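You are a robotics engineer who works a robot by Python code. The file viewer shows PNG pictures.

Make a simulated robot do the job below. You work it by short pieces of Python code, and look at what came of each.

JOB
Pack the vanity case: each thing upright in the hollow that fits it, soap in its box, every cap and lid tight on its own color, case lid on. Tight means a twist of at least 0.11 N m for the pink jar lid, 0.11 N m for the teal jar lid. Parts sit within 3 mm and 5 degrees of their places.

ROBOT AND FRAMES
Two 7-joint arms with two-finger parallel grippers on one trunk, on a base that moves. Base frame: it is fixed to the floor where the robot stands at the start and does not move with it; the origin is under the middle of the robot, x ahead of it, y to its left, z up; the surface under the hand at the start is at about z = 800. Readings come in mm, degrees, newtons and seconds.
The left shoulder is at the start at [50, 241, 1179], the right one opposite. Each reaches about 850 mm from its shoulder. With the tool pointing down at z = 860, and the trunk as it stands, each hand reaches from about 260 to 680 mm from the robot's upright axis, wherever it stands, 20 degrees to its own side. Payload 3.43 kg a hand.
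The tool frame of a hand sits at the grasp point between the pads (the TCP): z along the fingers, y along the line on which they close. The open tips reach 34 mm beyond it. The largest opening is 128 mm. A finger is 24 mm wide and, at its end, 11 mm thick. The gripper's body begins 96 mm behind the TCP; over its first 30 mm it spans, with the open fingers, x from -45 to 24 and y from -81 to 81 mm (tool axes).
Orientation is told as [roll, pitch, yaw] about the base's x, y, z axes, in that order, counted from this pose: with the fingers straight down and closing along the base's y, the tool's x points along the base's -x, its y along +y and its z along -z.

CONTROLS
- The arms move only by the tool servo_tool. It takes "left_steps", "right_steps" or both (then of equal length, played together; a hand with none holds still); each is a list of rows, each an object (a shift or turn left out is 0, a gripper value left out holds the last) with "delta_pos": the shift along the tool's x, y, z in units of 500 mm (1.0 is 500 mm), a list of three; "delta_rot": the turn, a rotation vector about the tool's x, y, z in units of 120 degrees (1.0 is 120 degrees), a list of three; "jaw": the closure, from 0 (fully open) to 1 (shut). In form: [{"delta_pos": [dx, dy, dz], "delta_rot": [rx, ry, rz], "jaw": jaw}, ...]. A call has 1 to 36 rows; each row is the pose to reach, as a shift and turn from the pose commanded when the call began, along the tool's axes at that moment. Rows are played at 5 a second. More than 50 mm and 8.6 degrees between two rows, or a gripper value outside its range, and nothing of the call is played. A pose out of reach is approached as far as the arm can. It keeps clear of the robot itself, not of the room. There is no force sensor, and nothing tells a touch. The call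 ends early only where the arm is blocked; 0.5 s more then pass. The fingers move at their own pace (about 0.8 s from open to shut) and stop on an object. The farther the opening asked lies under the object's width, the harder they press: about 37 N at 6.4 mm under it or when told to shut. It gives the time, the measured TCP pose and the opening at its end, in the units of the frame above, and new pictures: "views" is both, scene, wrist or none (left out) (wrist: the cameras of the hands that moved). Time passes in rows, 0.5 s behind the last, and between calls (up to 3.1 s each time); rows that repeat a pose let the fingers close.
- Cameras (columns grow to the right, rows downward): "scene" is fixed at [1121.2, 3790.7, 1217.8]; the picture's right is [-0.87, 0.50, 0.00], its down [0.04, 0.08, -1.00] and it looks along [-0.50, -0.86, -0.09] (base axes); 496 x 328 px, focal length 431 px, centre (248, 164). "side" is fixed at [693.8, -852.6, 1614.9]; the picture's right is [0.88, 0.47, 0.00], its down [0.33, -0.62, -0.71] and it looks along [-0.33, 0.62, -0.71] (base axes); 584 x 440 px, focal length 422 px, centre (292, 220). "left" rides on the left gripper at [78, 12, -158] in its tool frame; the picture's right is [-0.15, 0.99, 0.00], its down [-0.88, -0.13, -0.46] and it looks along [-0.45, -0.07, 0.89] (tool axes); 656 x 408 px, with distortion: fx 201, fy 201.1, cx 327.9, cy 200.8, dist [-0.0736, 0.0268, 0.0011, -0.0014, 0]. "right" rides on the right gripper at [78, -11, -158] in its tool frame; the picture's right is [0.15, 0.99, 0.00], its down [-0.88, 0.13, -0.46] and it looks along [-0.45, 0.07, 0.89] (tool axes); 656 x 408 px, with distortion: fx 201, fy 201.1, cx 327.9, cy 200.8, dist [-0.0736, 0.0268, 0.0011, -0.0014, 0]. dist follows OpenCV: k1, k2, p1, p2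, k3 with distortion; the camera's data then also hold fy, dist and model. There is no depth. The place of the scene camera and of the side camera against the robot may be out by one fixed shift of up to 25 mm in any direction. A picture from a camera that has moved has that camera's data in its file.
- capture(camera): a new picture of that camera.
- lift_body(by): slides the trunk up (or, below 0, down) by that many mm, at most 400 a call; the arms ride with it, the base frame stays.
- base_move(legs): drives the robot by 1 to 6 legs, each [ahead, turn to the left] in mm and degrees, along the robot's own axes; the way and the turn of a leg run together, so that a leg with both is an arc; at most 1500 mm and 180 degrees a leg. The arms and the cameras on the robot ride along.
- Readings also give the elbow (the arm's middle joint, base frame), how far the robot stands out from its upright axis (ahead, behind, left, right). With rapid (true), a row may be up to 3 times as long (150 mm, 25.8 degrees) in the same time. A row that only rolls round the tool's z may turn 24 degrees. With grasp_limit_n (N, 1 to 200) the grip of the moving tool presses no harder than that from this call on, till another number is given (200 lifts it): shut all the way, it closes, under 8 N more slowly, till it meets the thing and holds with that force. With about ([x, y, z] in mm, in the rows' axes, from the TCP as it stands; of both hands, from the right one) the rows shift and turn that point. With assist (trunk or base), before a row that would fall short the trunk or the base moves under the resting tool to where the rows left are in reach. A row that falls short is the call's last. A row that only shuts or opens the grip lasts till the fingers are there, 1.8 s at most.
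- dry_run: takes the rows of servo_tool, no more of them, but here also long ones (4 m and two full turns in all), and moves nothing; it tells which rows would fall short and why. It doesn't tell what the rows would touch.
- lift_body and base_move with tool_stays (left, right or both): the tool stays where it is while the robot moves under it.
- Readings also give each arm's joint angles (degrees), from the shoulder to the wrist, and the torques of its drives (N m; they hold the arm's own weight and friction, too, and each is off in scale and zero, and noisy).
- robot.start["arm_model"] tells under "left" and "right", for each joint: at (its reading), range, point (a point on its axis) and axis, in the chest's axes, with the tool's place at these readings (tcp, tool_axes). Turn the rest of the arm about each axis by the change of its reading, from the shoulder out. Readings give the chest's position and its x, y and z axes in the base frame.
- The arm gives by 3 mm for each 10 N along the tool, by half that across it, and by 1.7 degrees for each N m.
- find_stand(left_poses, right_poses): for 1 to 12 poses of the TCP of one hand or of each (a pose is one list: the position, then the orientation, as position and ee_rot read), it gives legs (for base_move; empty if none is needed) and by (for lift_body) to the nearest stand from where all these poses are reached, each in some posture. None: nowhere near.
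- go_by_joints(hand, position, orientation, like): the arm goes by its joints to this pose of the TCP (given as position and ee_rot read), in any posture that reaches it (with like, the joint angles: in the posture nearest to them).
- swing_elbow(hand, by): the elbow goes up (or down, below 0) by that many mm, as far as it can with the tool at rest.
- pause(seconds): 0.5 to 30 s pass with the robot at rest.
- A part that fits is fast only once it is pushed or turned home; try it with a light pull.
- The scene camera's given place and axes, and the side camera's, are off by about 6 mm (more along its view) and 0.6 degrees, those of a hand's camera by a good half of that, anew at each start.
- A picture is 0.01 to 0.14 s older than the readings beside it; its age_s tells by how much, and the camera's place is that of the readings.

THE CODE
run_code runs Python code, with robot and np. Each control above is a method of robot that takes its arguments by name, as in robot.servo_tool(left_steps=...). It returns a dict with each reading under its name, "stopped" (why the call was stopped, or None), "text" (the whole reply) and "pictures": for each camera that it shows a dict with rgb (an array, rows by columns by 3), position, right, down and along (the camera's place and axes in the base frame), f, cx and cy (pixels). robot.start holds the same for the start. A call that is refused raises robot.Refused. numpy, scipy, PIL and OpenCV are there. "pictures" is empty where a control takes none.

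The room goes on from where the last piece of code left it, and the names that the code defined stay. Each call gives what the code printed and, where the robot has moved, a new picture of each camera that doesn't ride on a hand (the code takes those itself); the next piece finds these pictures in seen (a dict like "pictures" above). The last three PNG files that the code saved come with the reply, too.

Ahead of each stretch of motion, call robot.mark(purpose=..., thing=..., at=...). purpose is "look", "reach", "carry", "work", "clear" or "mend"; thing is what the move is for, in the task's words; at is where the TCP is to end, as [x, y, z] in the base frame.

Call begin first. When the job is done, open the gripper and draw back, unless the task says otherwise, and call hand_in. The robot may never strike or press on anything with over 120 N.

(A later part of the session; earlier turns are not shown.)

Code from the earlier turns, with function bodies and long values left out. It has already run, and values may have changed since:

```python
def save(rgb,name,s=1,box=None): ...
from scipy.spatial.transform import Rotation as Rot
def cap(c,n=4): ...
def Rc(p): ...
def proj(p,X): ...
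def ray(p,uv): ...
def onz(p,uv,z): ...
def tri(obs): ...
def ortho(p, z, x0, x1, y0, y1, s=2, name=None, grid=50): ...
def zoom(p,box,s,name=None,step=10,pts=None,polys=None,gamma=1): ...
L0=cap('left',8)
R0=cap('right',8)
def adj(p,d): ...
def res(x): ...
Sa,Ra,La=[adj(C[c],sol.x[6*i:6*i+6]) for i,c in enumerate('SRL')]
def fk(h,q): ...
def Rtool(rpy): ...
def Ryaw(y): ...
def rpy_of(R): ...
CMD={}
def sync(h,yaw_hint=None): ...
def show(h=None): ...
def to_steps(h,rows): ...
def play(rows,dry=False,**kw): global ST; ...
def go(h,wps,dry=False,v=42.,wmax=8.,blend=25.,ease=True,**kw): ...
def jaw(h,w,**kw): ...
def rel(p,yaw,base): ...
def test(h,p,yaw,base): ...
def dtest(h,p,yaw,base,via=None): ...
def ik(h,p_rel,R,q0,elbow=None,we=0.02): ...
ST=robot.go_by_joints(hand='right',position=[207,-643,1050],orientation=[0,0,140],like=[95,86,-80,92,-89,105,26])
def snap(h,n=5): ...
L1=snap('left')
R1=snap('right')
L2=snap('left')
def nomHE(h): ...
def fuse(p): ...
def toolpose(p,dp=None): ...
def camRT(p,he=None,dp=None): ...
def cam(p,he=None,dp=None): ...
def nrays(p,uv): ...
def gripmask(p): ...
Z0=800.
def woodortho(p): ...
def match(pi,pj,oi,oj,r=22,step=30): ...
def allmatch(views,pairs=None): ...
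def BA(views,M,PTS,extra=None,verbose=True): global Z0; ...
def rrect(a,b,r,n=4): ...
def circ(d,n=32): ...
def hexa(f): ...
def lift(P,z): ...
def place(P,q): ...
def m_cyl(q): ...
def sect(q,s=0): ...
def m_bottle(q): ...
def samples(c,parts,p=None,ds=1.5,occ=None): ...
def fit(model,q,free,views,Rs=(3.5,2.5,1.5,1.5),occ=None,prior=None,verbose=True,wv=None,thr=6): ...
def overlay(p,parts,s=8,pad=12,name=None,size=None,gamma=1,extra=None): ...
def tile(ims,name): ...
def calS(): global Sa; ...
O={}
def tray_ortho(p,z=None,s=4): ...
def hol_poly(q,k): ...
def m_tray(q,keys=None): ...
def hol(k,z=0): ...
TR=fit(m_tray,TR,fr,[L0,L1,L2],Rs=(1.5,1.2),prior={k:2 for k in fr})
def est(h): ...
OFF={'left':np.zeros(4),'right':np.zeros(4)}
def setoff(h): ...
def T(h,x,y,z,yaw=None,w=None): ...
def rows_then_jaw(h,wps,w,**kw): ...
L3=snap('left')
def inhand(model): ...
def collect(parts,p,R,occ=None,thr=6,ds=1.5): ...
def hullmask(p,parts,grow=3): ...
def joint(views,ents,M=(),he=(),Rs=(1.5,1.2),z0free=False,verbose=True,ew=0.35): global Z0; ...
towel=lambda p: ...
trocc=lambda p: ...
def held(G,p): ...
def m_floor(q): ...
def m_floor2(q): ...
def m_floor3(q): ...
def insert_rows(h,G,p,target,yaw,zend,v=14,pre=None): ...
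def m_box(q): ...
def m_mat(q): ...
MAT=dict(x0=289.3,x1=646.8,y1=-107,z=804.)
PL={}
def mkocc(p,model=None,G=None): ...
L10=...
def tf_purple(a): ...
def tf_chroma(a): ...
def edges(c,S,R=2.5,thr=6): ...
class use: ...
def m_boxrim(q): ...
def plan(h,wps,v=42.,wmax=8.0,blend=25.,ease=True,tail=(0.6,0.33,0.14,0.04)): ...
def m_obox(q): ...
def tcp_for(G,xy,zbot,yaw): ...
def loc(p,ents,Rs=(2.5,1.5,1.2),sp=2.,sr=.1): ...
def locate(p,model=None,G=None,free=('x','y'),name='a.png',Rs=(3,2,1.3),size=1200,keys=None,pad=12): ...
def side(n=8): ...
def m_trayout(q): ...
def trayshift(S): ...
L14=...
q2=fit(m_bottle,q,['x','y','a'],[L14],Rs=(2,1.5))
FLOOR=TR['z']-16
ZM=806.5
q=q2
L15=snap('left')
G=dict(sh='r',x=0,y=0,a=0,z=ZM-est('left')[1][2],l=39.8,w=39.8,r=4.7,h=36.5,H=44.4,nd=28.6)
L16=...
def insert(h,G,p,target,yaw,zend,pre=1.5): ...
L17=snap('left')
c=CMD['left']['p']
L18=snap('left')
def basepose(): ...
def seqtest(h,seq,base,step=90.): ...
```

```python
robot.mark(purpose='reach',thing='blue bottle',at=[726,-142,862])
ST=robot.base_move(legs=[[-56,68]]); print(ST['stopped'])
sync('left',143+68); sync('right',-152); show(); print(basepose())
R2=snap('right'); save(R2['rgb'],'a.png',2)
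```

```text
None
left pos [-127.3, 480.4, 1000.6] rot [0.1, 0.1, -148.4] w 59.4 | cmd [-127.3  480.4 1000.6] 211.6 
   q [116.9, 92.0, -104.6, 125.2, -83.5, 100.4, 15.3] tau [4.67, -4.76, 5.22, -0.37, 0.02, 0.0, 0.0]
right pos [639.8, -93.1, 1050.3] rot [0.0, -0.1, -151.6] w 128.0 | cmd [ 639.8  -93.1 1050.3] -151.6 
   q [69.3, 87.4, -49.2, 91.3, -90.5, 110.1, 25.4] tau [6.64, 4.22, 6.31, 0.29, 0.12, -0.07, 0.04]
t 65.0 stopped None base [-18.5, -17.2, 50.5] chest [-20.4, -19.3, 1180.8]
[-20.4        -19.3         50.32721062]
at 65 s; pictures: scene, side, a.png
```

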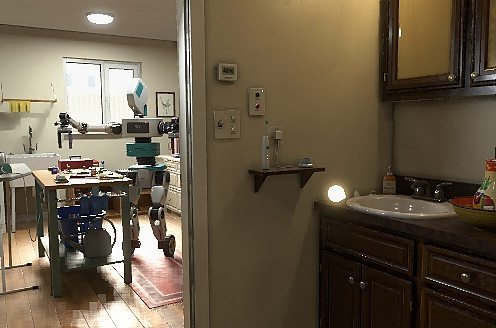

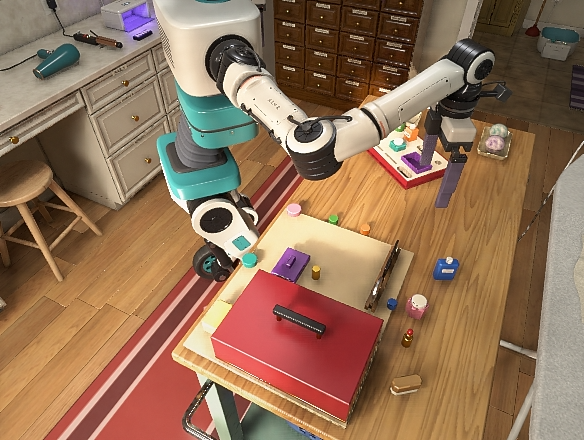

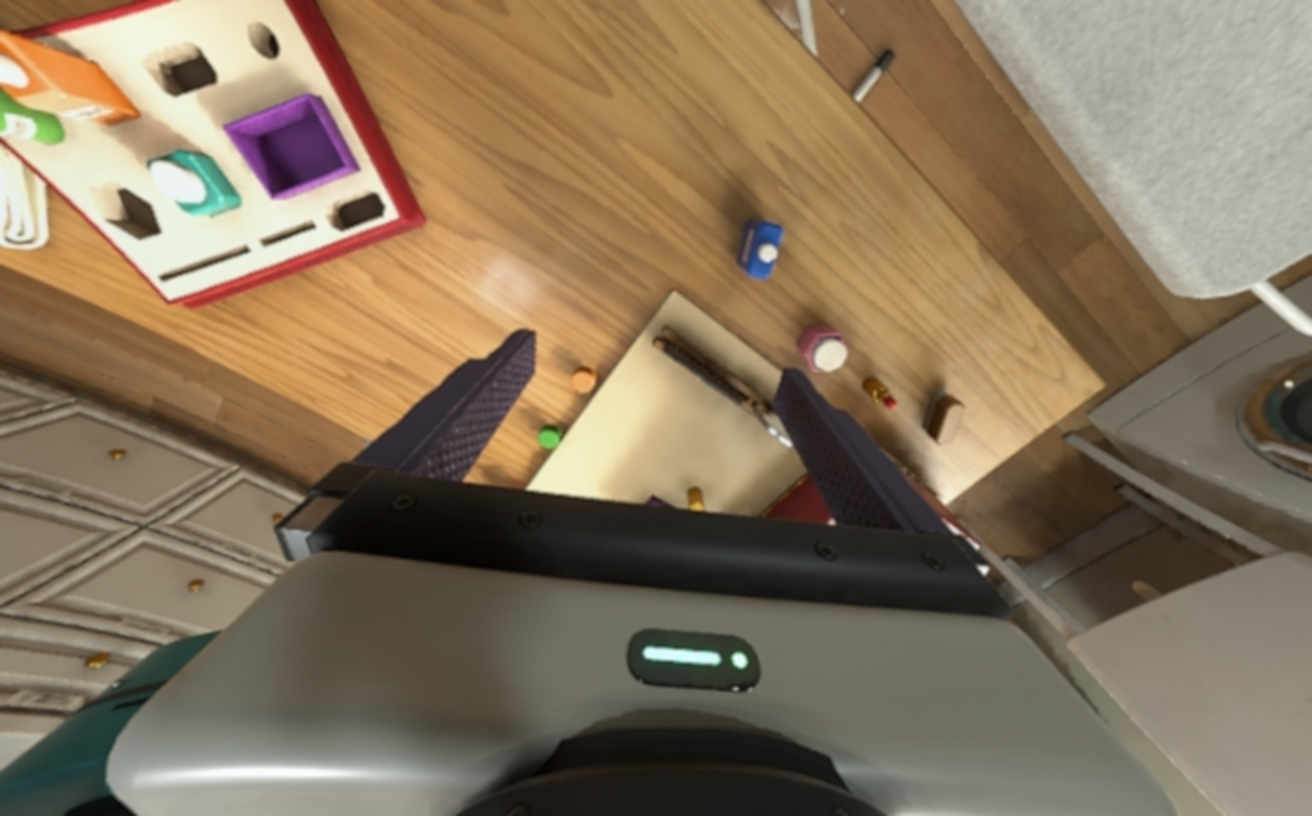

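```python
OFF['right']=np.zeros(4)
REF=[L0,L1,L2,L14]
def calR(rv,tray_views=(),hand_ents=(),mat_views=(),its=1):
    for it in range(its):
        vs=REF+rv; n=len(REF); M=allmatch(vs,pairs=lambda i,j:i>=n); print([len(m['W']) for m in M])
        ents=list(hand_ents)
        for p in tray_views: ents.append(dict(model=m_tray,q=dict(TR),free=['x','y','a'],views=[p],occ=trocc,ds=3,prior=dict(x=.7,y=.7,a=.15)))
        if mat_views: ents.append(dict(model=m_mat,q=MAT,free=[],views=list(mat_views),ds=4))
        joint(rv,ents,M,he=('right',),Rs=(2.5,1.5))
mkocc(R2)
calR([R0,R1,R2],tray_views=[R2],mat_views=[R0,R1,R2],its=2)
q=dict(sh='r',x=726,y=-142,z=Z0,a=22,l=45,w=21,r=4,h=54,H=64.5,nd=16.3)
joint([],[dict(model=m_bottle,q=q,free=['x','y','a','l','w','h','H','nd'],views=[L2,L10,L14,L3,R2,L1],ds=1.5,ew=.6)],Rs=(3,2,1.5)); O['blue']=q
q=dict(sh='h',x=697,y=-265,z=Z0,a=0,w=39.5,h=38,H=46,nd=32)
best=None
for a0 in (-20,0,20):
    qq=dict(q,a=a0); qq=fit(m_bottle,qq,['x','y','a','w','h','H','nd'],[L2,L10,R2,L1,Sa],Rs=(3,2,1.5))
    if a0==0: O['pink']=qq
tile([overlay(p,m_bottle(O['blue']),size=450) for p in (L2,L14,R2)],'a.png')
tile([overlay(p,m_bottle(O['pink']),size=450) for p in (L2,L10,R2)],'b.png')
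zoom(cam(R2),(390,150,500,235),10,'c.png')
```

```text
[25, 12, 16, 55, 37, 48, 30, 14]
HE right [ 0.45 -1.05 -3.83 -0.08 -0.03  0.08] [0.58 0.52 0.47 0.07 0.05 0.04]
dp [[0.07, -0.07, -0.2, -0.02, 0.02, 0.0], [-0.07, 0.08, 0.11, 0.02, 0.0, 0.0], [0.2, 0.05, 0.22, -0.02, -0.01, -0.0]]
{'x': (498.85, 0.27), 'y': (281.38, 0.27), 'a': (-37.01, 0.1)} [267]
{} [54, 65, 42]
[25, 12, 16, 55, 37, 48, 30, 14]
HE right [ 0.47 -1.1  -3.85 -0.08 -0.04  0.08] [0.58 0.52 0.47 0.07 0.05 0.04]
dp [[0.07, -0.09, -0.2, -0.02, 0.01, 0.0], [-0.08, 0.08, 0.11, 0.02, 0.0, 0.0], [0.2, 0.04, 0.22, -0.02, -0.02, -0.0]]
{'x': (498.86, 0.27), 'y': (281.37, 0.27), 'a': (-37.0, 0.1)} [266]
{} [54, 63, 42]
{'x': (726.82, 0.09), 'y': (-140.07, 0.04), 'a': (26.93, 0.28), 'l': (45.7, 0.17), 'w': (21.54, 0.15), 'h': (54.48, 0.14), 'H': (65.07, 0.14), 'nd': (13.71, 0.17)} [105, 130, 170, 156, 64, 41]
{'x': 695.49, 'y': -263.25, 'a': -35.14, 'w': 37.64, 'h': 41.08, 'H': 42.14, 'nd': 31.54} n [175, 152, 55, 37, 57] rms 0.68
{'x': 695.58, 'y': -263.22, 'a': 7.7, 'w': 38.86, 'h': 41.06, 'H': 42.15, 'nd': 31.46} n [184, 147, 59, 38, 62] rms 0.68
{'x': 695.51, 'y': -263.22, 'a': 20.3, 'w': 38.17, 'h': 41.11, 'H': 42.16, 'nd': 31.44} n [180, 151, 59, 35, 58] rms 0.66
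at 65 s; pictures: a.png, b.png, c.png
```

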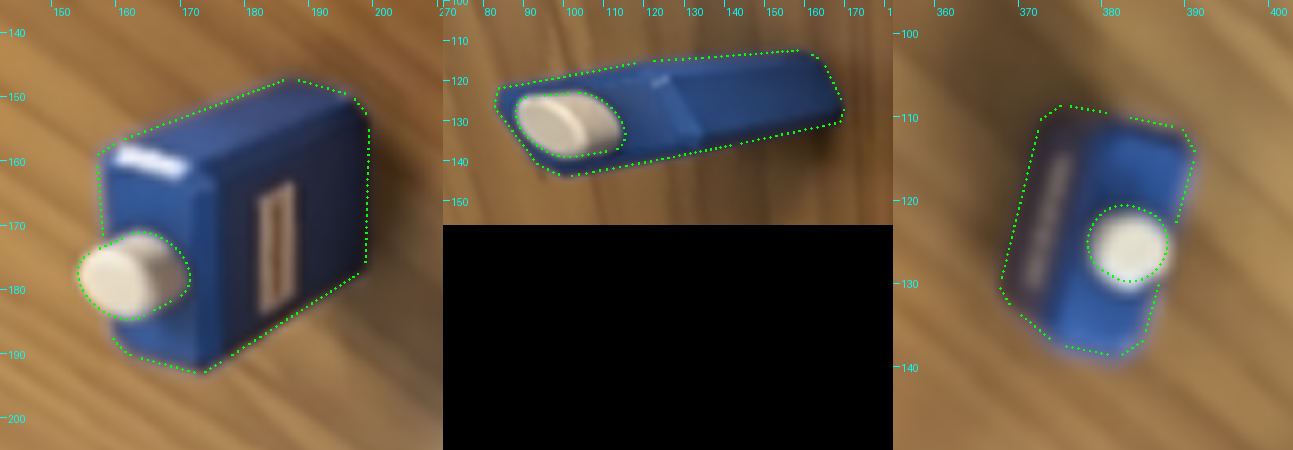

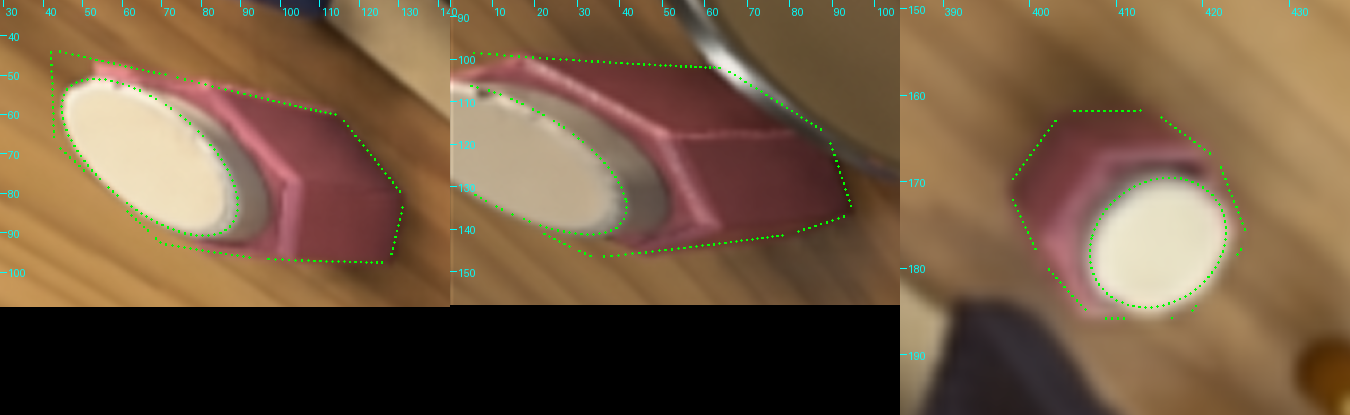

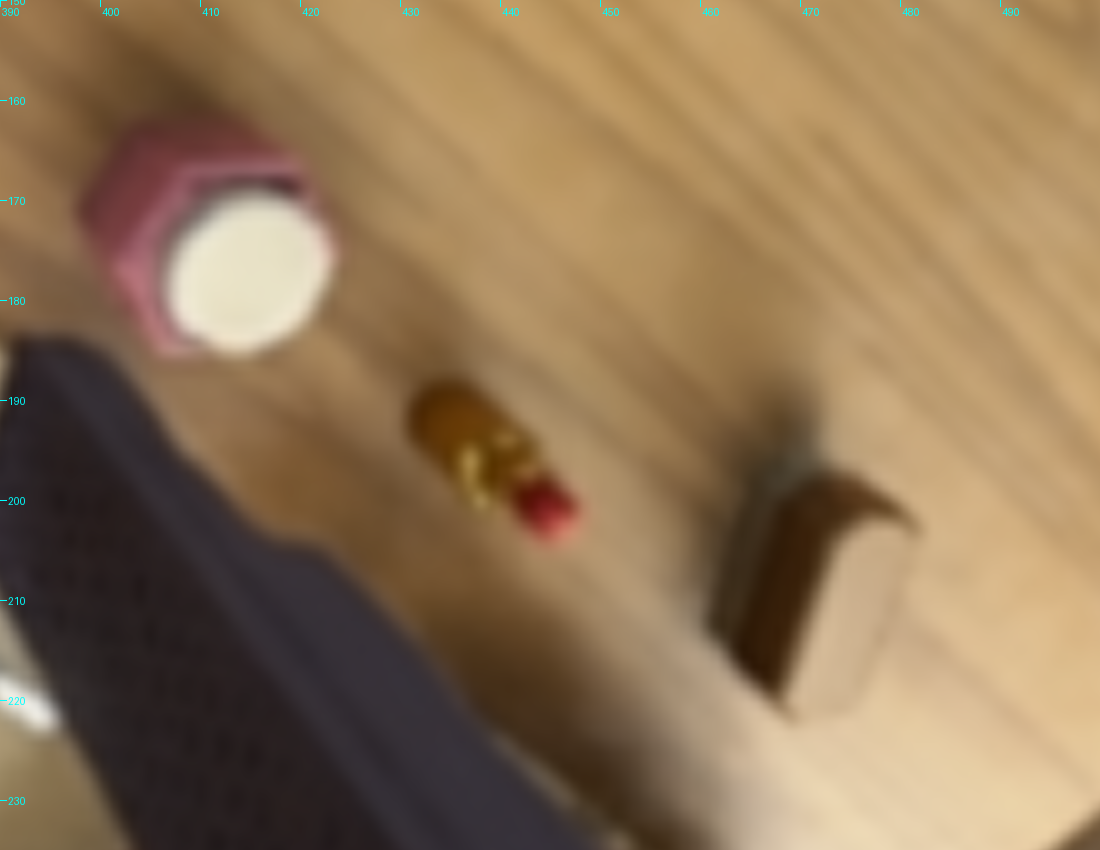

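```python
q=O['blue']
robot.mark(purpose='reach',thing='blue bottle',at=[q['x'],q['y'],862])
wp=[T('right',q['x'],q['y'],985,q['a']-180,60),T('right',q['x'],q['y'],913,q['a']-180,46)]
r=go('right',wp,blend=50,dry=True)
if 'every row' in r['text']:
    go('right',wp,blend=50); show('right'); R3=snap('right'); save(R3['rgb'],'a.png',2)
    mkocc(R3); calR([R0,R1,R2,R3],tray_views=[R2],mat_views=[R0,R1,R2,R3])
    q2=fit(m_bottle,q,['x','y','a'],[R3],Rs=(3,2,1.5)); overlay(R3,m_bottle(q2),size=600,name='b.png'); setoff('right')
```

```text
9 rows: every row is in reach
right pos [724.4, -137.1, 911.7] rot [0.2, 0.1, -152.9] w 46.0 | cmd [ 726.8 -140.1  913. ] -153.1 
   q [55.5, 83.2, -56.5, 68.2, -93.4, 87.7, 7.3] tau [8.03, 7.47, 6.14, 0.02, -0.01, 0.1, 0.03]
t 67.4 stopped None base [-18.5, -17.2, 50.5] chest [-20.3, -19.1, 1180.8]
[25, 11, 16, 55, 37, 48, 30, 14, 56, 35, 47, 19, 15, 96]
HE right [ 0.84 -0.63 -3.67 -0.04  0.    0.08] [0.41 0.39 0.36 0.05 0.04 0.04]
dp [[0.07, -0.25, -0.1, -0.01, 0.01, 0.01], [-0.09, 0.07, 0.1, 0.01, 0.0, 0.0], [-0.13, 0.26, 0.33, -0.04, -0.05, 0.02], [0.43, -0.37, -0.2, 0.02, 0.04, -0.03]]
{'x': (498.88, 0.27), 'y': (281.32, 0.25), 'a': (-37.0, 0.1)} [268]
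{} [54, 63, 42, 14]
{'x': 725.95, 'y': -140.74, 'a': 26.69} n [100] rms 0.52
est [ 724.3  -138.03  911.45] [ 1.000e-01  7.000e-02 -1.529e+02] off [-2.52  2.04 -1.55  0.17]
at 67 s; pictures: scene, side, a.png, b.png
```

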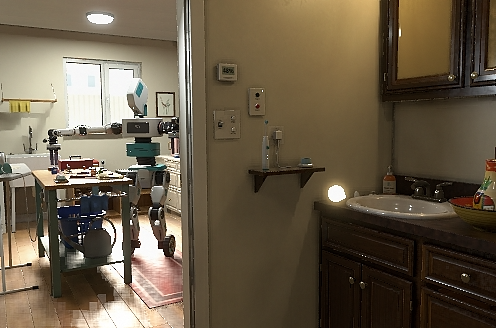

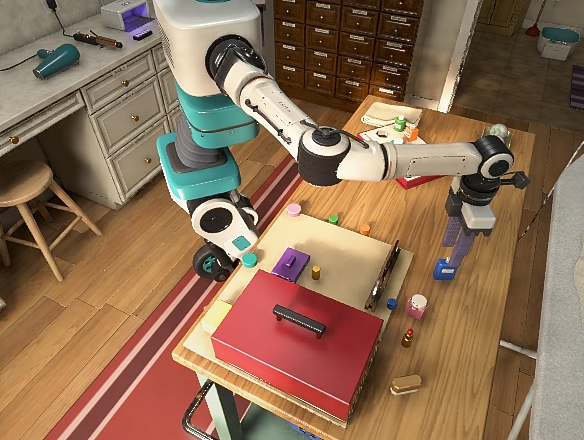

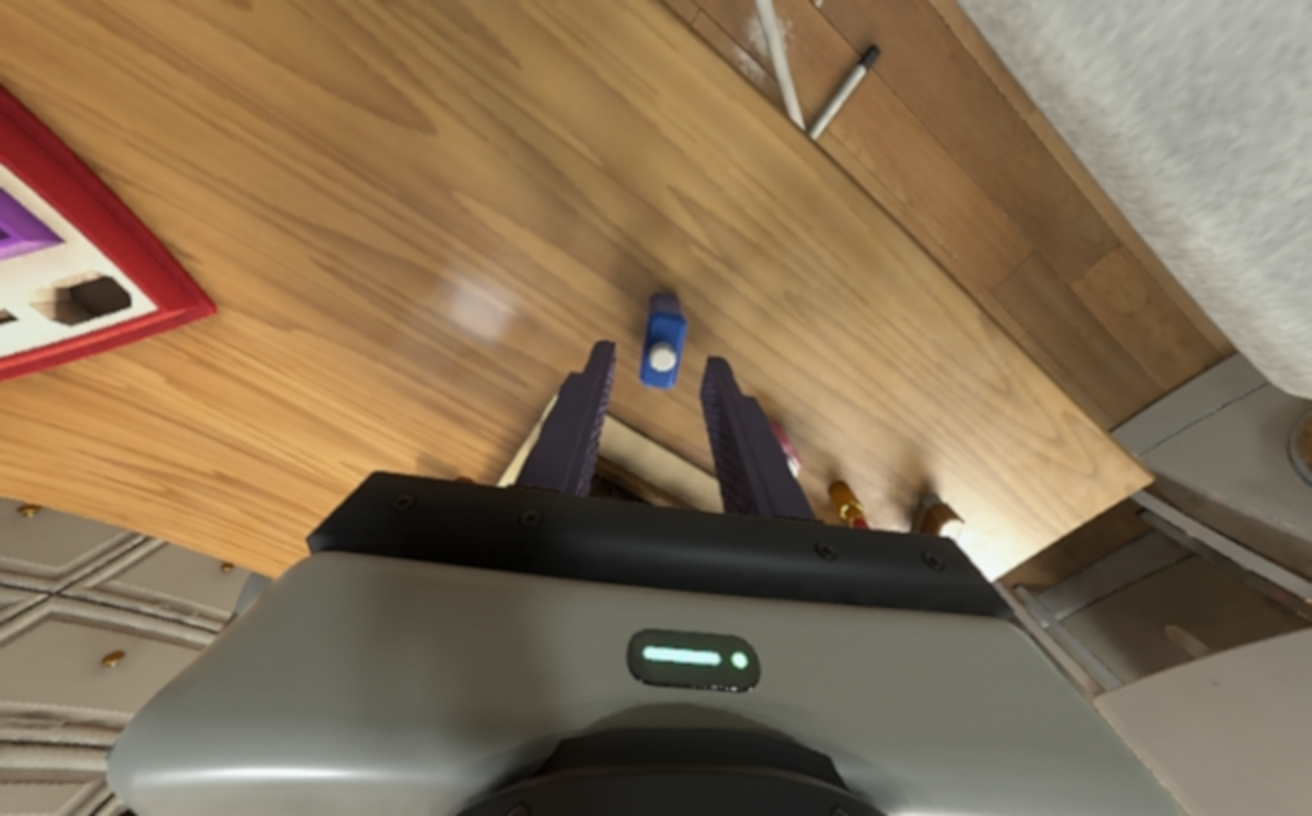

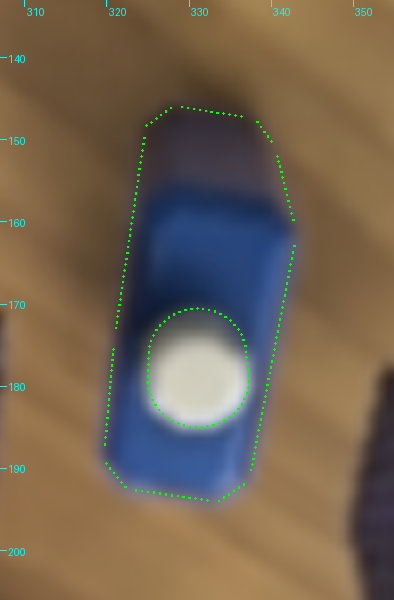

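```python
q=q2
robot.mark(purpose='reach',thing='blue bottle',at=[q['x'],q['y'],864])
play({'right':rows_then_jaw('right',[T('right',q['x']+.3,q['y'],895,q['a']-180,42),T('right',q['x']+.3,q['y'],864,q['a']-180,38)],0,v=25)},grasp_limit_n=20)
show('right'); R4=snap('right'); setoff('right')
G=dict(q); G.update(x=0,y=0,a=0,z=Z0-est('right')[1][2])
joint([],[dict(model=m_bottle,q=G,free=['x','y'],views=[R4],hand=True,ew=1)],Rs=(3,2,1.5))
overlay(R4,inhand(m_bottle)(G,R4),size=700,pad=30,name='b.png')
if abs(ST['right_gripper_width']-21.5)<2:
    yaw=TR['a']-180; t=tcp_for(G,hol('blue'),TR['z']+9,yaw); c=CMD['right']['p']
    robot.mark(purpose='carry',thing='blue bottle to its hollow',at=list(tcp_for(G,hol('blue'),FLOOR,yaw)))
    wp=[(c[0],c[1],945),T('right',t[0],t[1],945,yaw),T('right',*t,yaw)]
    r=go('right',wp,blend=[35,20],dry=True)
    if 'every row' in r['text']:
        go('right',wp,blend=[35,20]); show('right'); R5=snap('right')
        locate(R5,m_bottle,G,keys=['lip','blue','brush'],pad=30); print(hol('blue'))
```

```text
right pos [727.2, -141.1, 866.2] rot [0.0, 0.0, -153.4] w 21.5 | cmd [ 728.8 -142.8  865.6] -153.5 
   q [51.0, 81.3, -58.6, 65.2, -92.0, 81.1, 6.4] tau [8.08, 8.54, 5.92, -0.34, 0.05, 0.07, -0.02]
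t 70.4 stopped None base [-18.5, -17.2, 50.5] chest [-20.4, -19.1, 1180.8]
est [ 726.69 -141.04  866.28] [ 1.0000e-02  3.0000e-02 -1.5341e+02] off [-2.08  1.75  0.73  0.06]
{'x': (1.34, 0.12), 'y': (1.45, 0.19)} [41]
18 rows: every row is in reach
right pos [556.9, 308.5, 897.6] rot [-0.1, 0.0, 143.0] w 21.5 | cmd [558.9 305.9 899.3] -216.9 
   q [74.0, 20.8, -61.5, 48.8, -116.3, 96.3, 110.2] tau [17.29, 0.52, 4.51, 2.69, 0.07, 0.08, 0.01]
t 74.3 stopped None base [-18.5, -17.2, 50.5] chest [-19.1, -18.8, 1182.4]
{'x': (0.9, 0.13), 'y': (0.9, 0.12)} [42]
loc dp [ 2.73 -0.95  1.47 -0.07 -0.06  0.05] sd [0.19 0.17 0.31] n 467 mad 0.16
est [558.9  308.24 899.19] [-1.0000e-01  1.2000e-01  1.4305e+02] off [ 0.04  2.39 -0.11 -0.04]
held bottom [557.82 308.08 832.95]
[554.84005568 307.24245181 824.8       ]
at 74 s; pictures: scene, side, b.png, a.png
```

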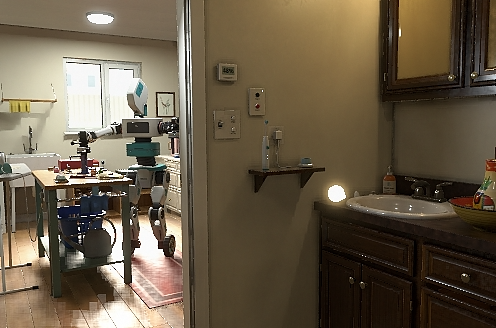

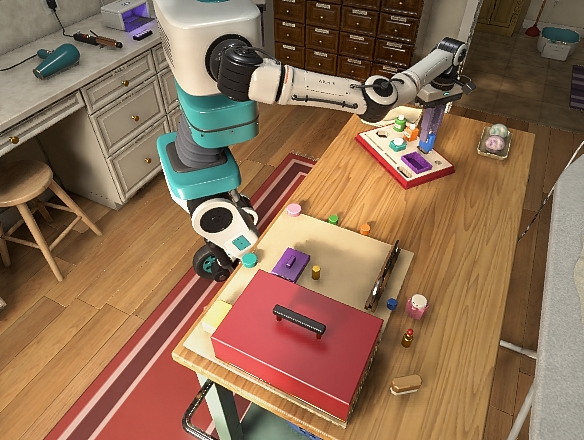

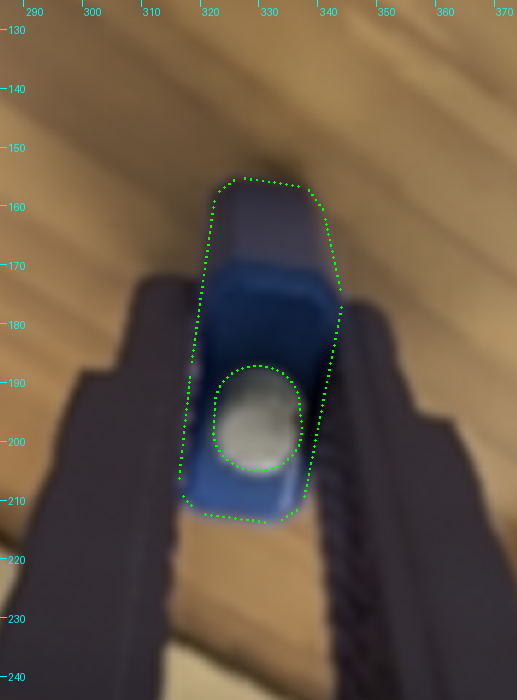

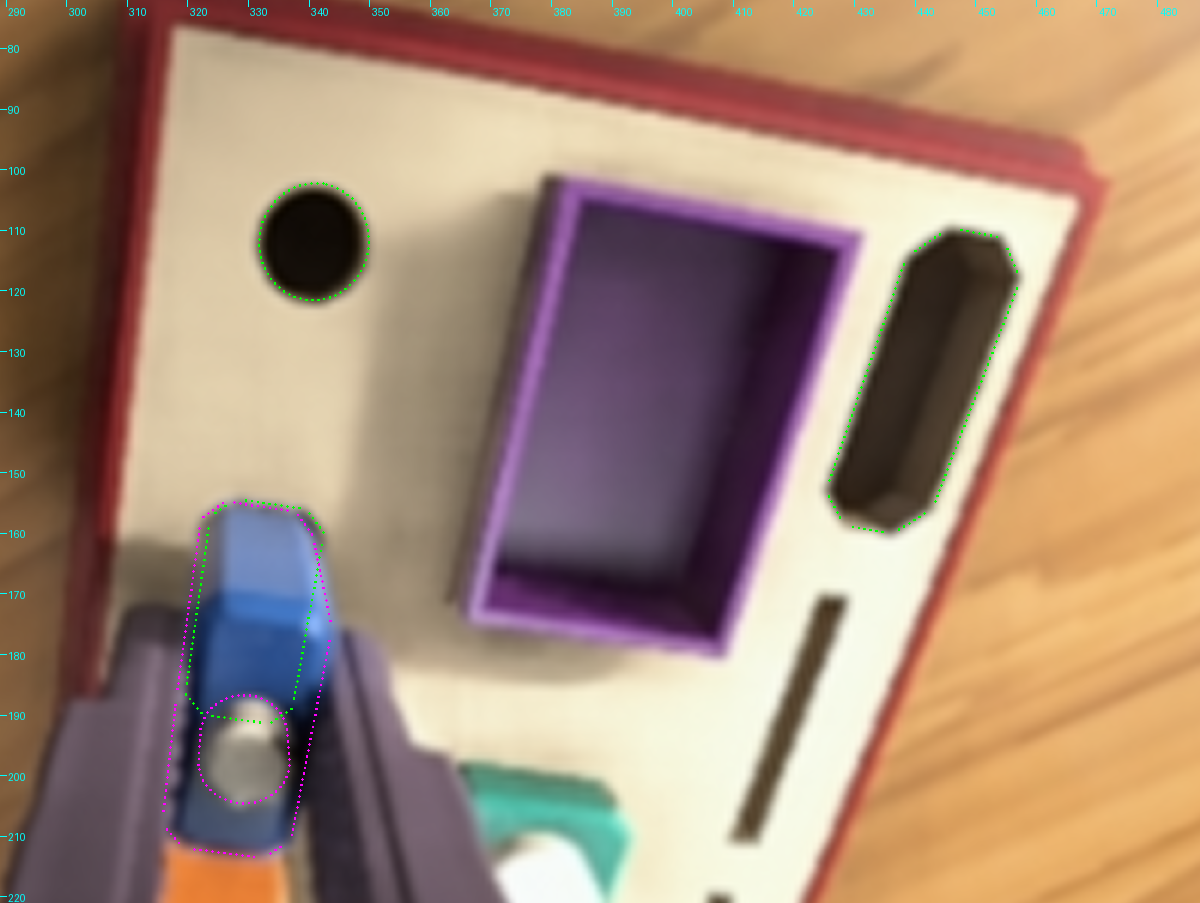

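```python
G.update(y=0.,x=1.0); Gb=G
mkocc(R4)
calR([R0,R1,R2,R3,R4,R5],tray_views=[R2,R5],mat_views=[R0,R1,R2,R3],hand_ents=[dict(model=m_bottle,q=G,free=['x'],views=[R4,R5],hand=True,ew=.7,ds=1)],its=2)
G=dict(G)
def m_neck(q): return m_bottle(q)[:1]
joint([],[dict(model=m_bottle,q=G,free=['x','y'],views=[R4,R5],hand=True,ew=1)],Rs=(2,1.5))
locate(R5,m_bottle,G,free=(),keys=['blue'],pad=25,size=900); print(hol('blue'))
```

```text
[25, 11, 16, 55, 37, 48, 30, 14, 56, 35, 47, 19, 15, 96, 39, 27, 33, 19, 7, 72, 81, 41, 34, 27, 18, 18, 24, 18]
HE right [ 1.72 -1.6  -3.62  0.02 -0.04  0.09] [0.3  0.15 0.24 0.04 0.03 0.03]
dp [[0.52, 0.11, -0.22, -0.01, 0.01, -0.01], [-0.21, 0.06, 0.07, 0.01, 0.01, 0.02], [-0.21, -0.48, 0.3, -0.03, -0.06, -0.0], [0.24, -1.17, -0.24, 0.04, 0.03, -0.04], [-0.34, -0.27, -0.39, -0.04, 0.03, -0.04], [1.68, -0.98, 0.97, -0.01, -0.04, 0.08]]
{'x': (0.4, 0.29)} [87, 88]
{'x': (498.86, 0.26), 'y': (281.24, 0.24), 'a': (-37.0, 0.1)} [268]
{'x': (499.13, 0.17), 'y': (281.55, 0.19), 'a': (-36.82, 0.09)} [232]
{} [54, 64, 42, 14]
[25, 12, 16, 55, 37, 48, 30, 14, 56, 35, 47, 19, 15, 96, 39, 27, 32, 19, 7, 72, 81, 42, 34, 27, 19, 19, 25, 18]
HE right [ 1.74 -1.59 -3.63  0.02 -0.04  0.1 ] [0.3  0.15 0.24 0.04 0.03 0.03]
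dp [[0.51, 0.12, -0.2, -0.01, 0.01, -0.01], [-0.21, 0.05, 0.07, 0.01, 0.01, 0.01], [-0.2, -0.48, 0.29, -0.03, -0.06, -0.0], [0.23, -1.16, -0.26, 0.04, 0.02, -0.04], [-0.34, -0.25, -0.4, -0.04, 0.03, -0.04], [1.66, -0.96, 0.99, -0.0, -0.04, 0.09]]
{'x': (0.4, 0.29)} [86, 86]
{'x': (498.89, 0.26), 'y': (281.23, 0.24), 'a': (-37.0, 0.1)} [268]
{'x': (499.12, 0.17), 'y': (281.57, 0.19), 'a': (-36.82, 0.09)} [232]
{} [54, 64, 42, 14]
{'x': (0.43, 0.08), 'y': (0.12, 0.11)} [39, 41]
loc dp [ 1.75 -1.16  1.37 -0.08 -0.08  0.02] sd [0.19 0.17 0.3 ] n 467 mad 0.16
est [557.91 308.03 899.09] [-1.0000e-01  1.3000e-01  1.4301e+02] off [-0.95  2.18 -0.21 -0.07]
held bottom [557.7  308.19 832.86]
[554.84005568 307.24245181 824.8       ]
at 74 s; pictures: a.png
```

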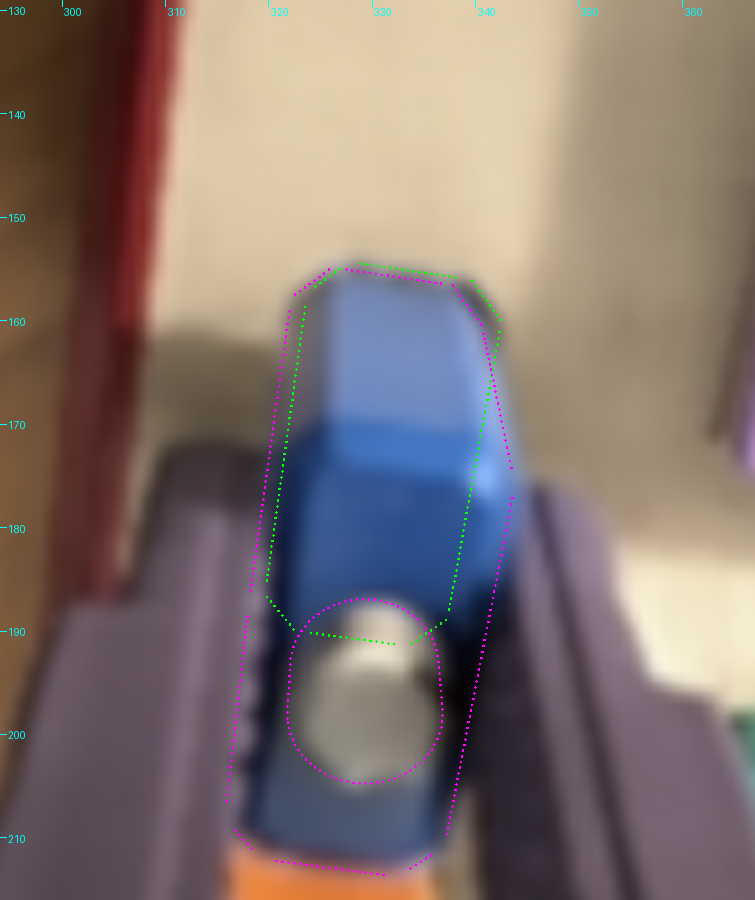

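```python
G['y']=0.35
def approach(h,G,p,target,yaw,zend):
    wp=insert_rows(h,G,p,target,yaw,zend); c=CMD[h]; a=np.r_[c['p'],c['yaw']]; b=np.array(wp[1])
    rows=[np.r_[a[:2]+(b[:2]-a[:2])*f,a[2]+(b[2]-a[2])*g,a[3]+(b[3]-a[3])*f,c['w']] for f,g in ((.6,.3),(1,.7),(1,1))]
    play({h:np.array(rows)}); show(h)
approach('right',G,R5,hol('blue'),TR['a']-180,TR['z']+3)
R6=snap('right'); locate(R6,m_bottle,G,free=(),keys=['blue'],pad=25,size=800); print(hol('blue'))
```

```text
correction [-2.72 -0.76 -5.06] yaw 0.14
right pos [554.8, 308.0, 894.0] rot [-0.1, 0.0, 143.0] w 21.5 | cmd [556.1 305.1 894.2] -216.8 
   q [73.4, 21.0, -61.6, 49.8, -116.3, 96.1, 110.8] tau [17.29, -0.44, 4.35, 2.39, 0.01, -0.01, 0.03]
t 75.2 stopped None base [-18.5, -17.2, 50.5] chest [-19.1, -18.8, 1182.4]
loc dp [ 0.95 -1.26  0.34 -0.07 -0.07  0.02] sd [0.18 0.16 0.29] n 478 mad 0.14
est [554.95 307.25 894.89] [-6.0000e-02  1.0000e-01  1.4302e+02] off [-1.19  2.16  0.64 -0.21]
held bottom [554.54 307.2  828.65]
[554.84005568 307.24245181 824.8       ]
at 75 s; pictures: scene, side, a.png
```

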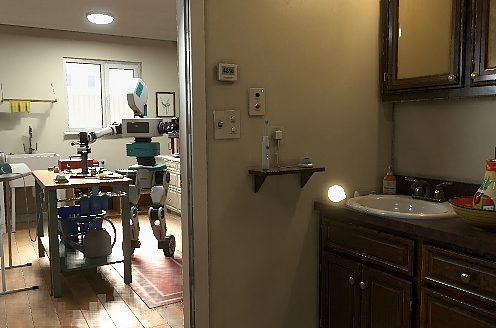

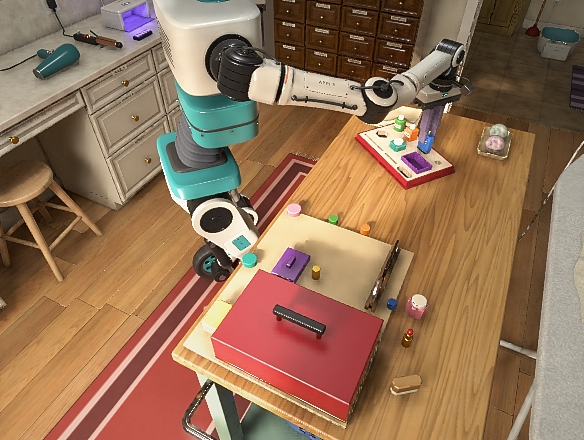

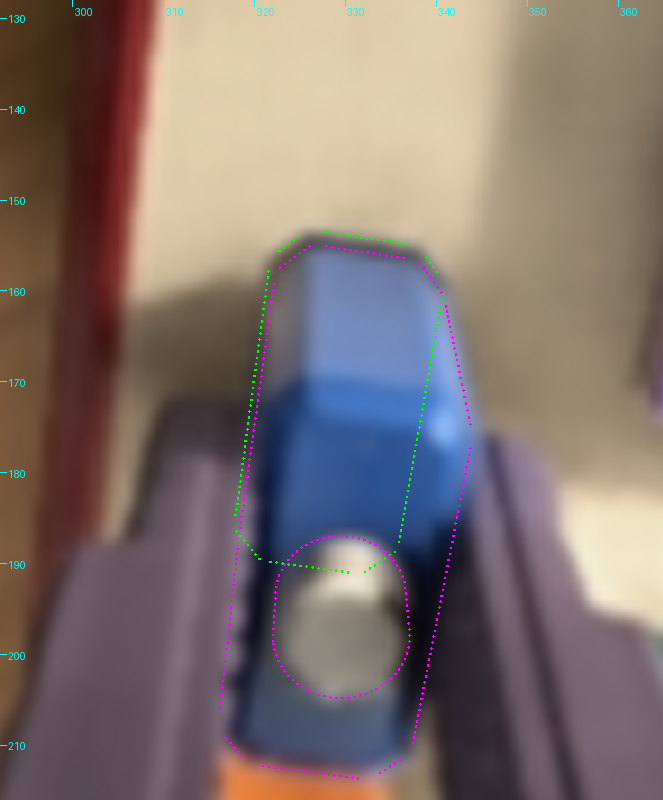

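```python
insert('right',G,R6,hol('blue'),TR['a']-180,FLOOR-0.3,pre=0.7)
R7=snap('right'); locate(R7,m_bottle,G,free=(),keys=['blue'],pad=25,size=700); print(hol('blue'))
q=dict(sh='h',x=695.5,y=-263.2,z=Z0,a=12,w=39.5,h=34,H=42.2,nd=31.5)
for a0 in (0,12,24): 
    qq=fit(m_bottle,dict(q,a=a0),['x','y','a','w','h'],[L2,L10,R2,L14,Sa],Rs=(3,2,1.5))
O['pink']=fit(m_bottle,q,['x','y','a','w','h'],[L2,L10,R2,L14,Sa],Rs=(3,2,1.5))
tile([overlay(p,m_bottle(O['pink']),size=450) for p in (L2,L10,R2)],'b.png')
```

```text
correction [  0.3    0.04 -20.15] yaw 0.13
right pos [555.9, 307.6, 874.7] rot [-0.2, -0.3, 143.5] w 21.5 | cmd [556.4 305.1 874.1] -216.6 
   q [71.8, 20.8, -62.0, 48.8, -116.5, 93.8, 109.6] tau [16.79, 1.4, 3.96, 1.63, -0.69, 0.25, 0.0]
t 77.3 stopped None base [-18.5, -17.2, 50.5] chest [-19.3, -18.7, 1182.4]
loc dp [ 0.96 -0.93  0.85 -0.09 -0.07  0.11] sd [0.15 0.13 0.27] n 491 mad 0.15
est [555.01 306.69 875.15] [-1.2000e-01 -2.0000e-01  1.4362e+02] off [-1.43  1.57  1.05  0.27]
held bottom [554.36 306.91 808.91]
[554.84005568 307.24245181 824.8       ]
{'x': 695.46, 'y': -263.18, 'a': 9.17, 'w': 39.48, 'h': 33.87} n [184, 157, 54, 86, 59] rms 0.67
{'x': 695.44, 'y': -263.21, 'a': 10.01, 'w': 39.52, 'h': 33.93} n [190, 160, 54, 84, 58] rms 0.66
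{'x': 695.41, 'y': -263.21, 'a': 12.63, 'w': 39.53, 'h': 34.07} n [184, 158, 57, 78, 58] rms 0.68
{'x': 695.44, 'y': -263.21, 'a': 10.01, 'w': 39.52, 'h': 33.93} n [190, 160, 54, 84, 58] rms 0.66
at 77 s; pictures: scene, side, a.png, b.png
```

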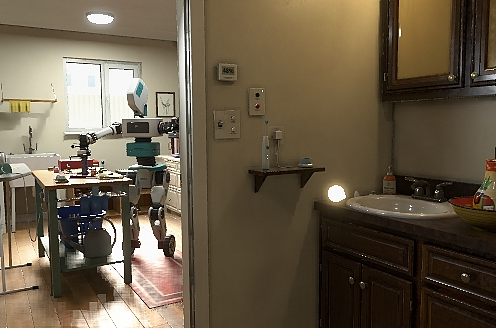

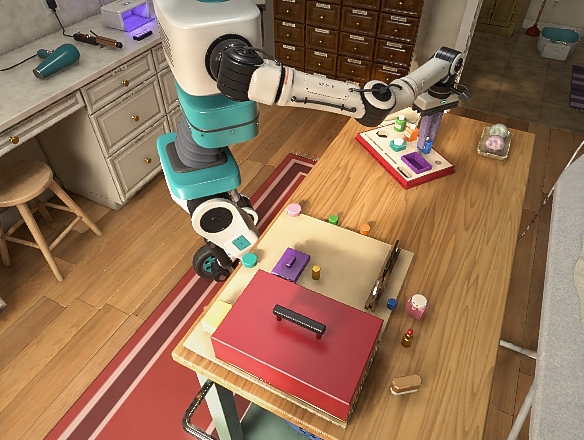

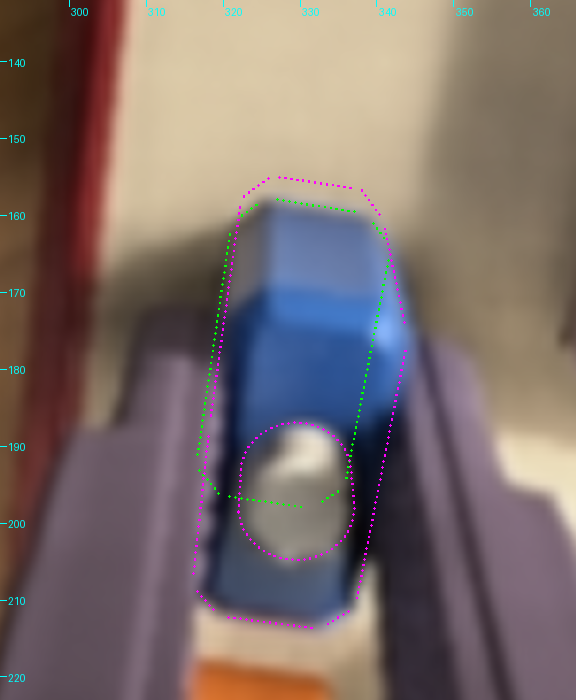

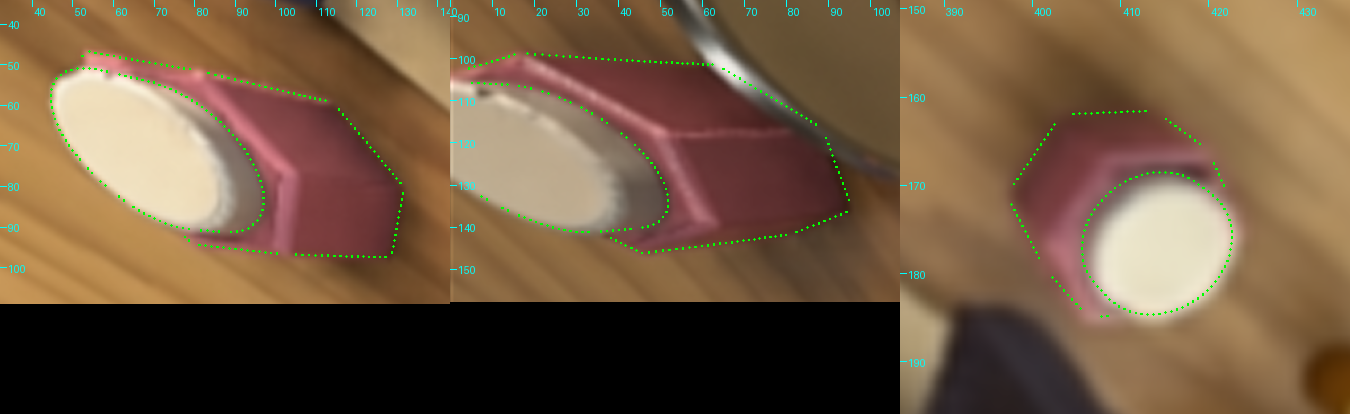

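```python
PL['blue']=(m_bottle,dict(O['blue'],x=hol('blue')[0],y=hol('blue')[1],z=FLOOR,a=TR['a']))
q=O['pink']; c=CMD['right']['p']
robot.mark(purpose='clear',thing='blue bottle',at=[c[0],c[1],940])
jaw('right',32)
OFF['right']=np.array([-2,1.8,0,0.])
robot.mark(purpose='reach',thing='pink jar',at=[q['x'],q['y'],853])
wp=[(c[0],c[1],950,None,32),T('right',q['x'],q['y'],945,q['a']-180,62),T('right',q['x'],q['y'],895,q['a']-180,62)]
r=go('right',wp,blend=[25,40],dry=True)
if 'every row' in r['text']:
    go('right',wp,blend=[25,40]); show('right'); R8=snap('right'); save(R8['rgb'],'a.png',2)
    q2=fit(m_bottle,q,['x','y','a'],[R8],Rs=(3,2,1.5)); overlay(R8,m_bottle(q2),size=600,name='b.png'); setoff('right')
```

```text
21 rows: every row is in reach
right pos [694.7, -263.2, 896.1] rot [-0.2, 0.0, -170.0] w 60.9 | cmd [ 697.4 -265.   895. ] -170.0 
   q [49.6, 100.6, -69.8, 72.3, -76.9, 73.5, 11.4] tau [3.17, 9.72, 5.53, -1.41, 0.1, -0.04, 0.03]
t 82.5 stopped None base [-18.5, -17.2, 50.5] chest [-19.2, -18.8, 1182.2]
{'x': 694.88, 'y': -262.88, 'a': 7.81} n [111] rms 0.71
est [ 694.6  -262.66  896.36] [-1.4000e-01  4.0000e-02 -1.7003e+02] off [-2.84  2.34  1.36 -0.05]
at 83 s; pictures: scene, side, a.png, b.png
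```

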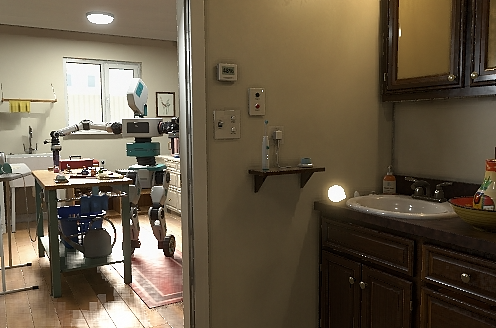

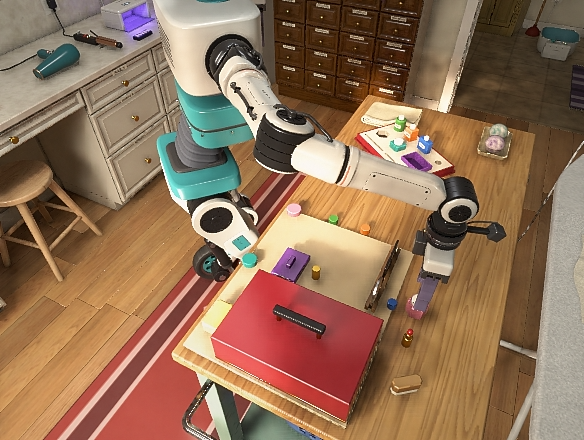

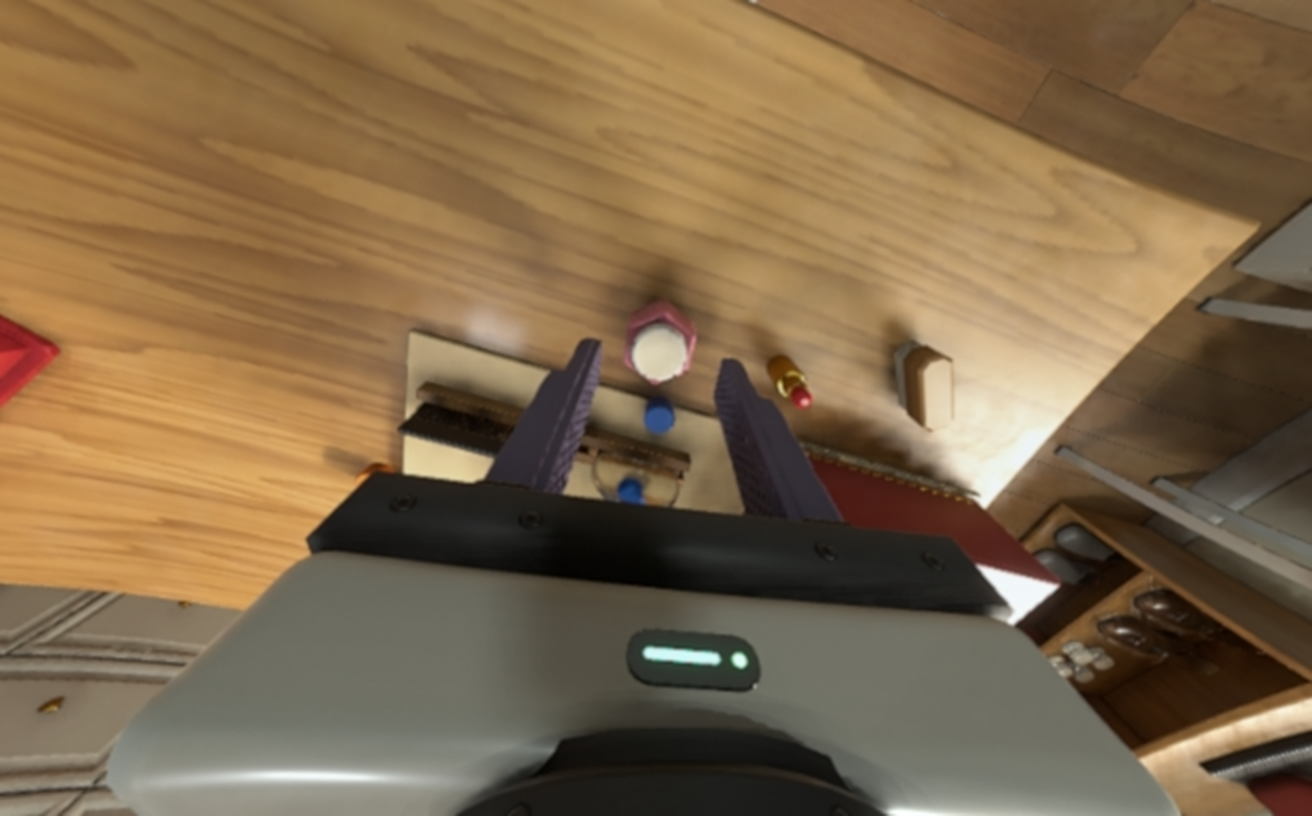

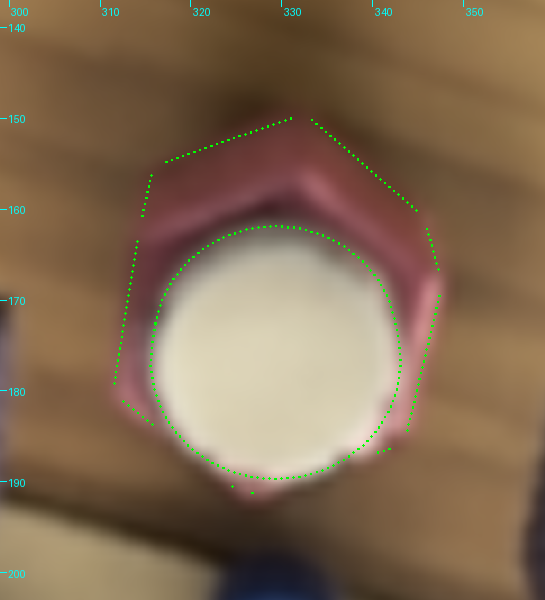

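```python
q=dict(q2,a=9.)
robot.mark(purpose='reach',thing='pink jar',at=[q['x'],q['y'],853.5])
play({'right':rows_then_jaw('right',[T('right',q['x']+.3,q['y'],878,q['a']-180,58),T('right',q['x']+.3,q['y'],853.5,q['a']-180,54)],0,v=22)},grasp_limit_n=20)
show('right'); R9=snap('right'); setoff('right')
G=dict(q); G.update(x=0,y=0,a=0,z=Z0-est('right')[1][2])
joint([],[dict(model=m_bottle,q=G,free=['x','y'],views=[R9],hand=True,ew=1)],Rs=(3,2,1.5))
overlay(R9,inhand(m_bottle)(G,R9),size=700,pad=30,name='b.png')
if abs(ST['right_gripper_width']-39.5)<1.5:
    OFF['right']=np.array([-1.3,2,0.7,0.])
    yaw=TR['a']-120; t=tcp_for(G,hol('hex'),TR['z']+6,yaw); c=CMD['right']['p']
    robot.mark(purpose='carry',thing='pink jar to its hollow',at=list(tcp_for(G,hol('hex'),FLOOR,yaw)))
    wp=[(c[0],c[1],945),T('right',t[0],t[1],945,yaw),T('right',*t,yaw)]
    r=go('right',wp,blend=[35,25],dry=True)
    if 'every row' in r['text']:
        go('right',wp,blend=[35,25]); show('right'); R10=snap('right')
        locate(R10,m_bottle,G,pad=10); print(hol('hex'))
```

```text
right pos [697.8, -263.5, 850.5] rot [-0.2, 0.0, -171.0] w 39.3 | cmd [ 698.  -265.2  852.1] -171.0 
   q [46.9, 97.3, -74.0, 69.3, -74.6, 67.0, 10.9] tau [3.98, 10.29, 5.39, -2.02, 0.03, 0.05, 0.01]
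t 85.2 stopped None base [-18.5, -17.2, 50.5] chest [-19.1, -18.8, 1182.1]
est [ 697.18 -263.29  851.16] [-1.80e-01 -5.00e-02 -1.71e+02] off [-0.83  1.93 -0.98 -0.04]
{'x': (1.24, 0.12), 'y': (0.76, 0.13)} [62]
23 rows: every row is in reach
right pos [415.2, 331.5, 880.0] rot [-0.2, 0.3, -156.9] w 39.4 | cmd [416.5 329.6 881.2] -156.8 
   q [72.6, 19.6, -73.4, 72.4, -109.2, 94.4, 76.8] tau [16.05, -0.92, 5.94, 2.04, -0.07, -0.03, 0.04]
t 90.1 stopped None base [-18.5, -17.2, 50.5] chest [-19.5, -19.9, 1182.0]
{'x': (0.45, 0.11), 'y': (1.01, 0.12)} [61]
loc dp [ 1.03 -1.36  0.1  -0.12 -0.08  0.12] sd [0.18 0.14 0.2 ] n 620 mad 0.18
est [415.62 330.23 880.58] [-9.0000e-02  3.9000e-01 -1.5674e+02] off [-0.91  0.62 -0.63  0.11]
held bottom [415.89 329.33 829.47]
[414.39121523 330.41600273 824.8       ]
at 90 s; pictures: scene, side, b.png, a.png
```

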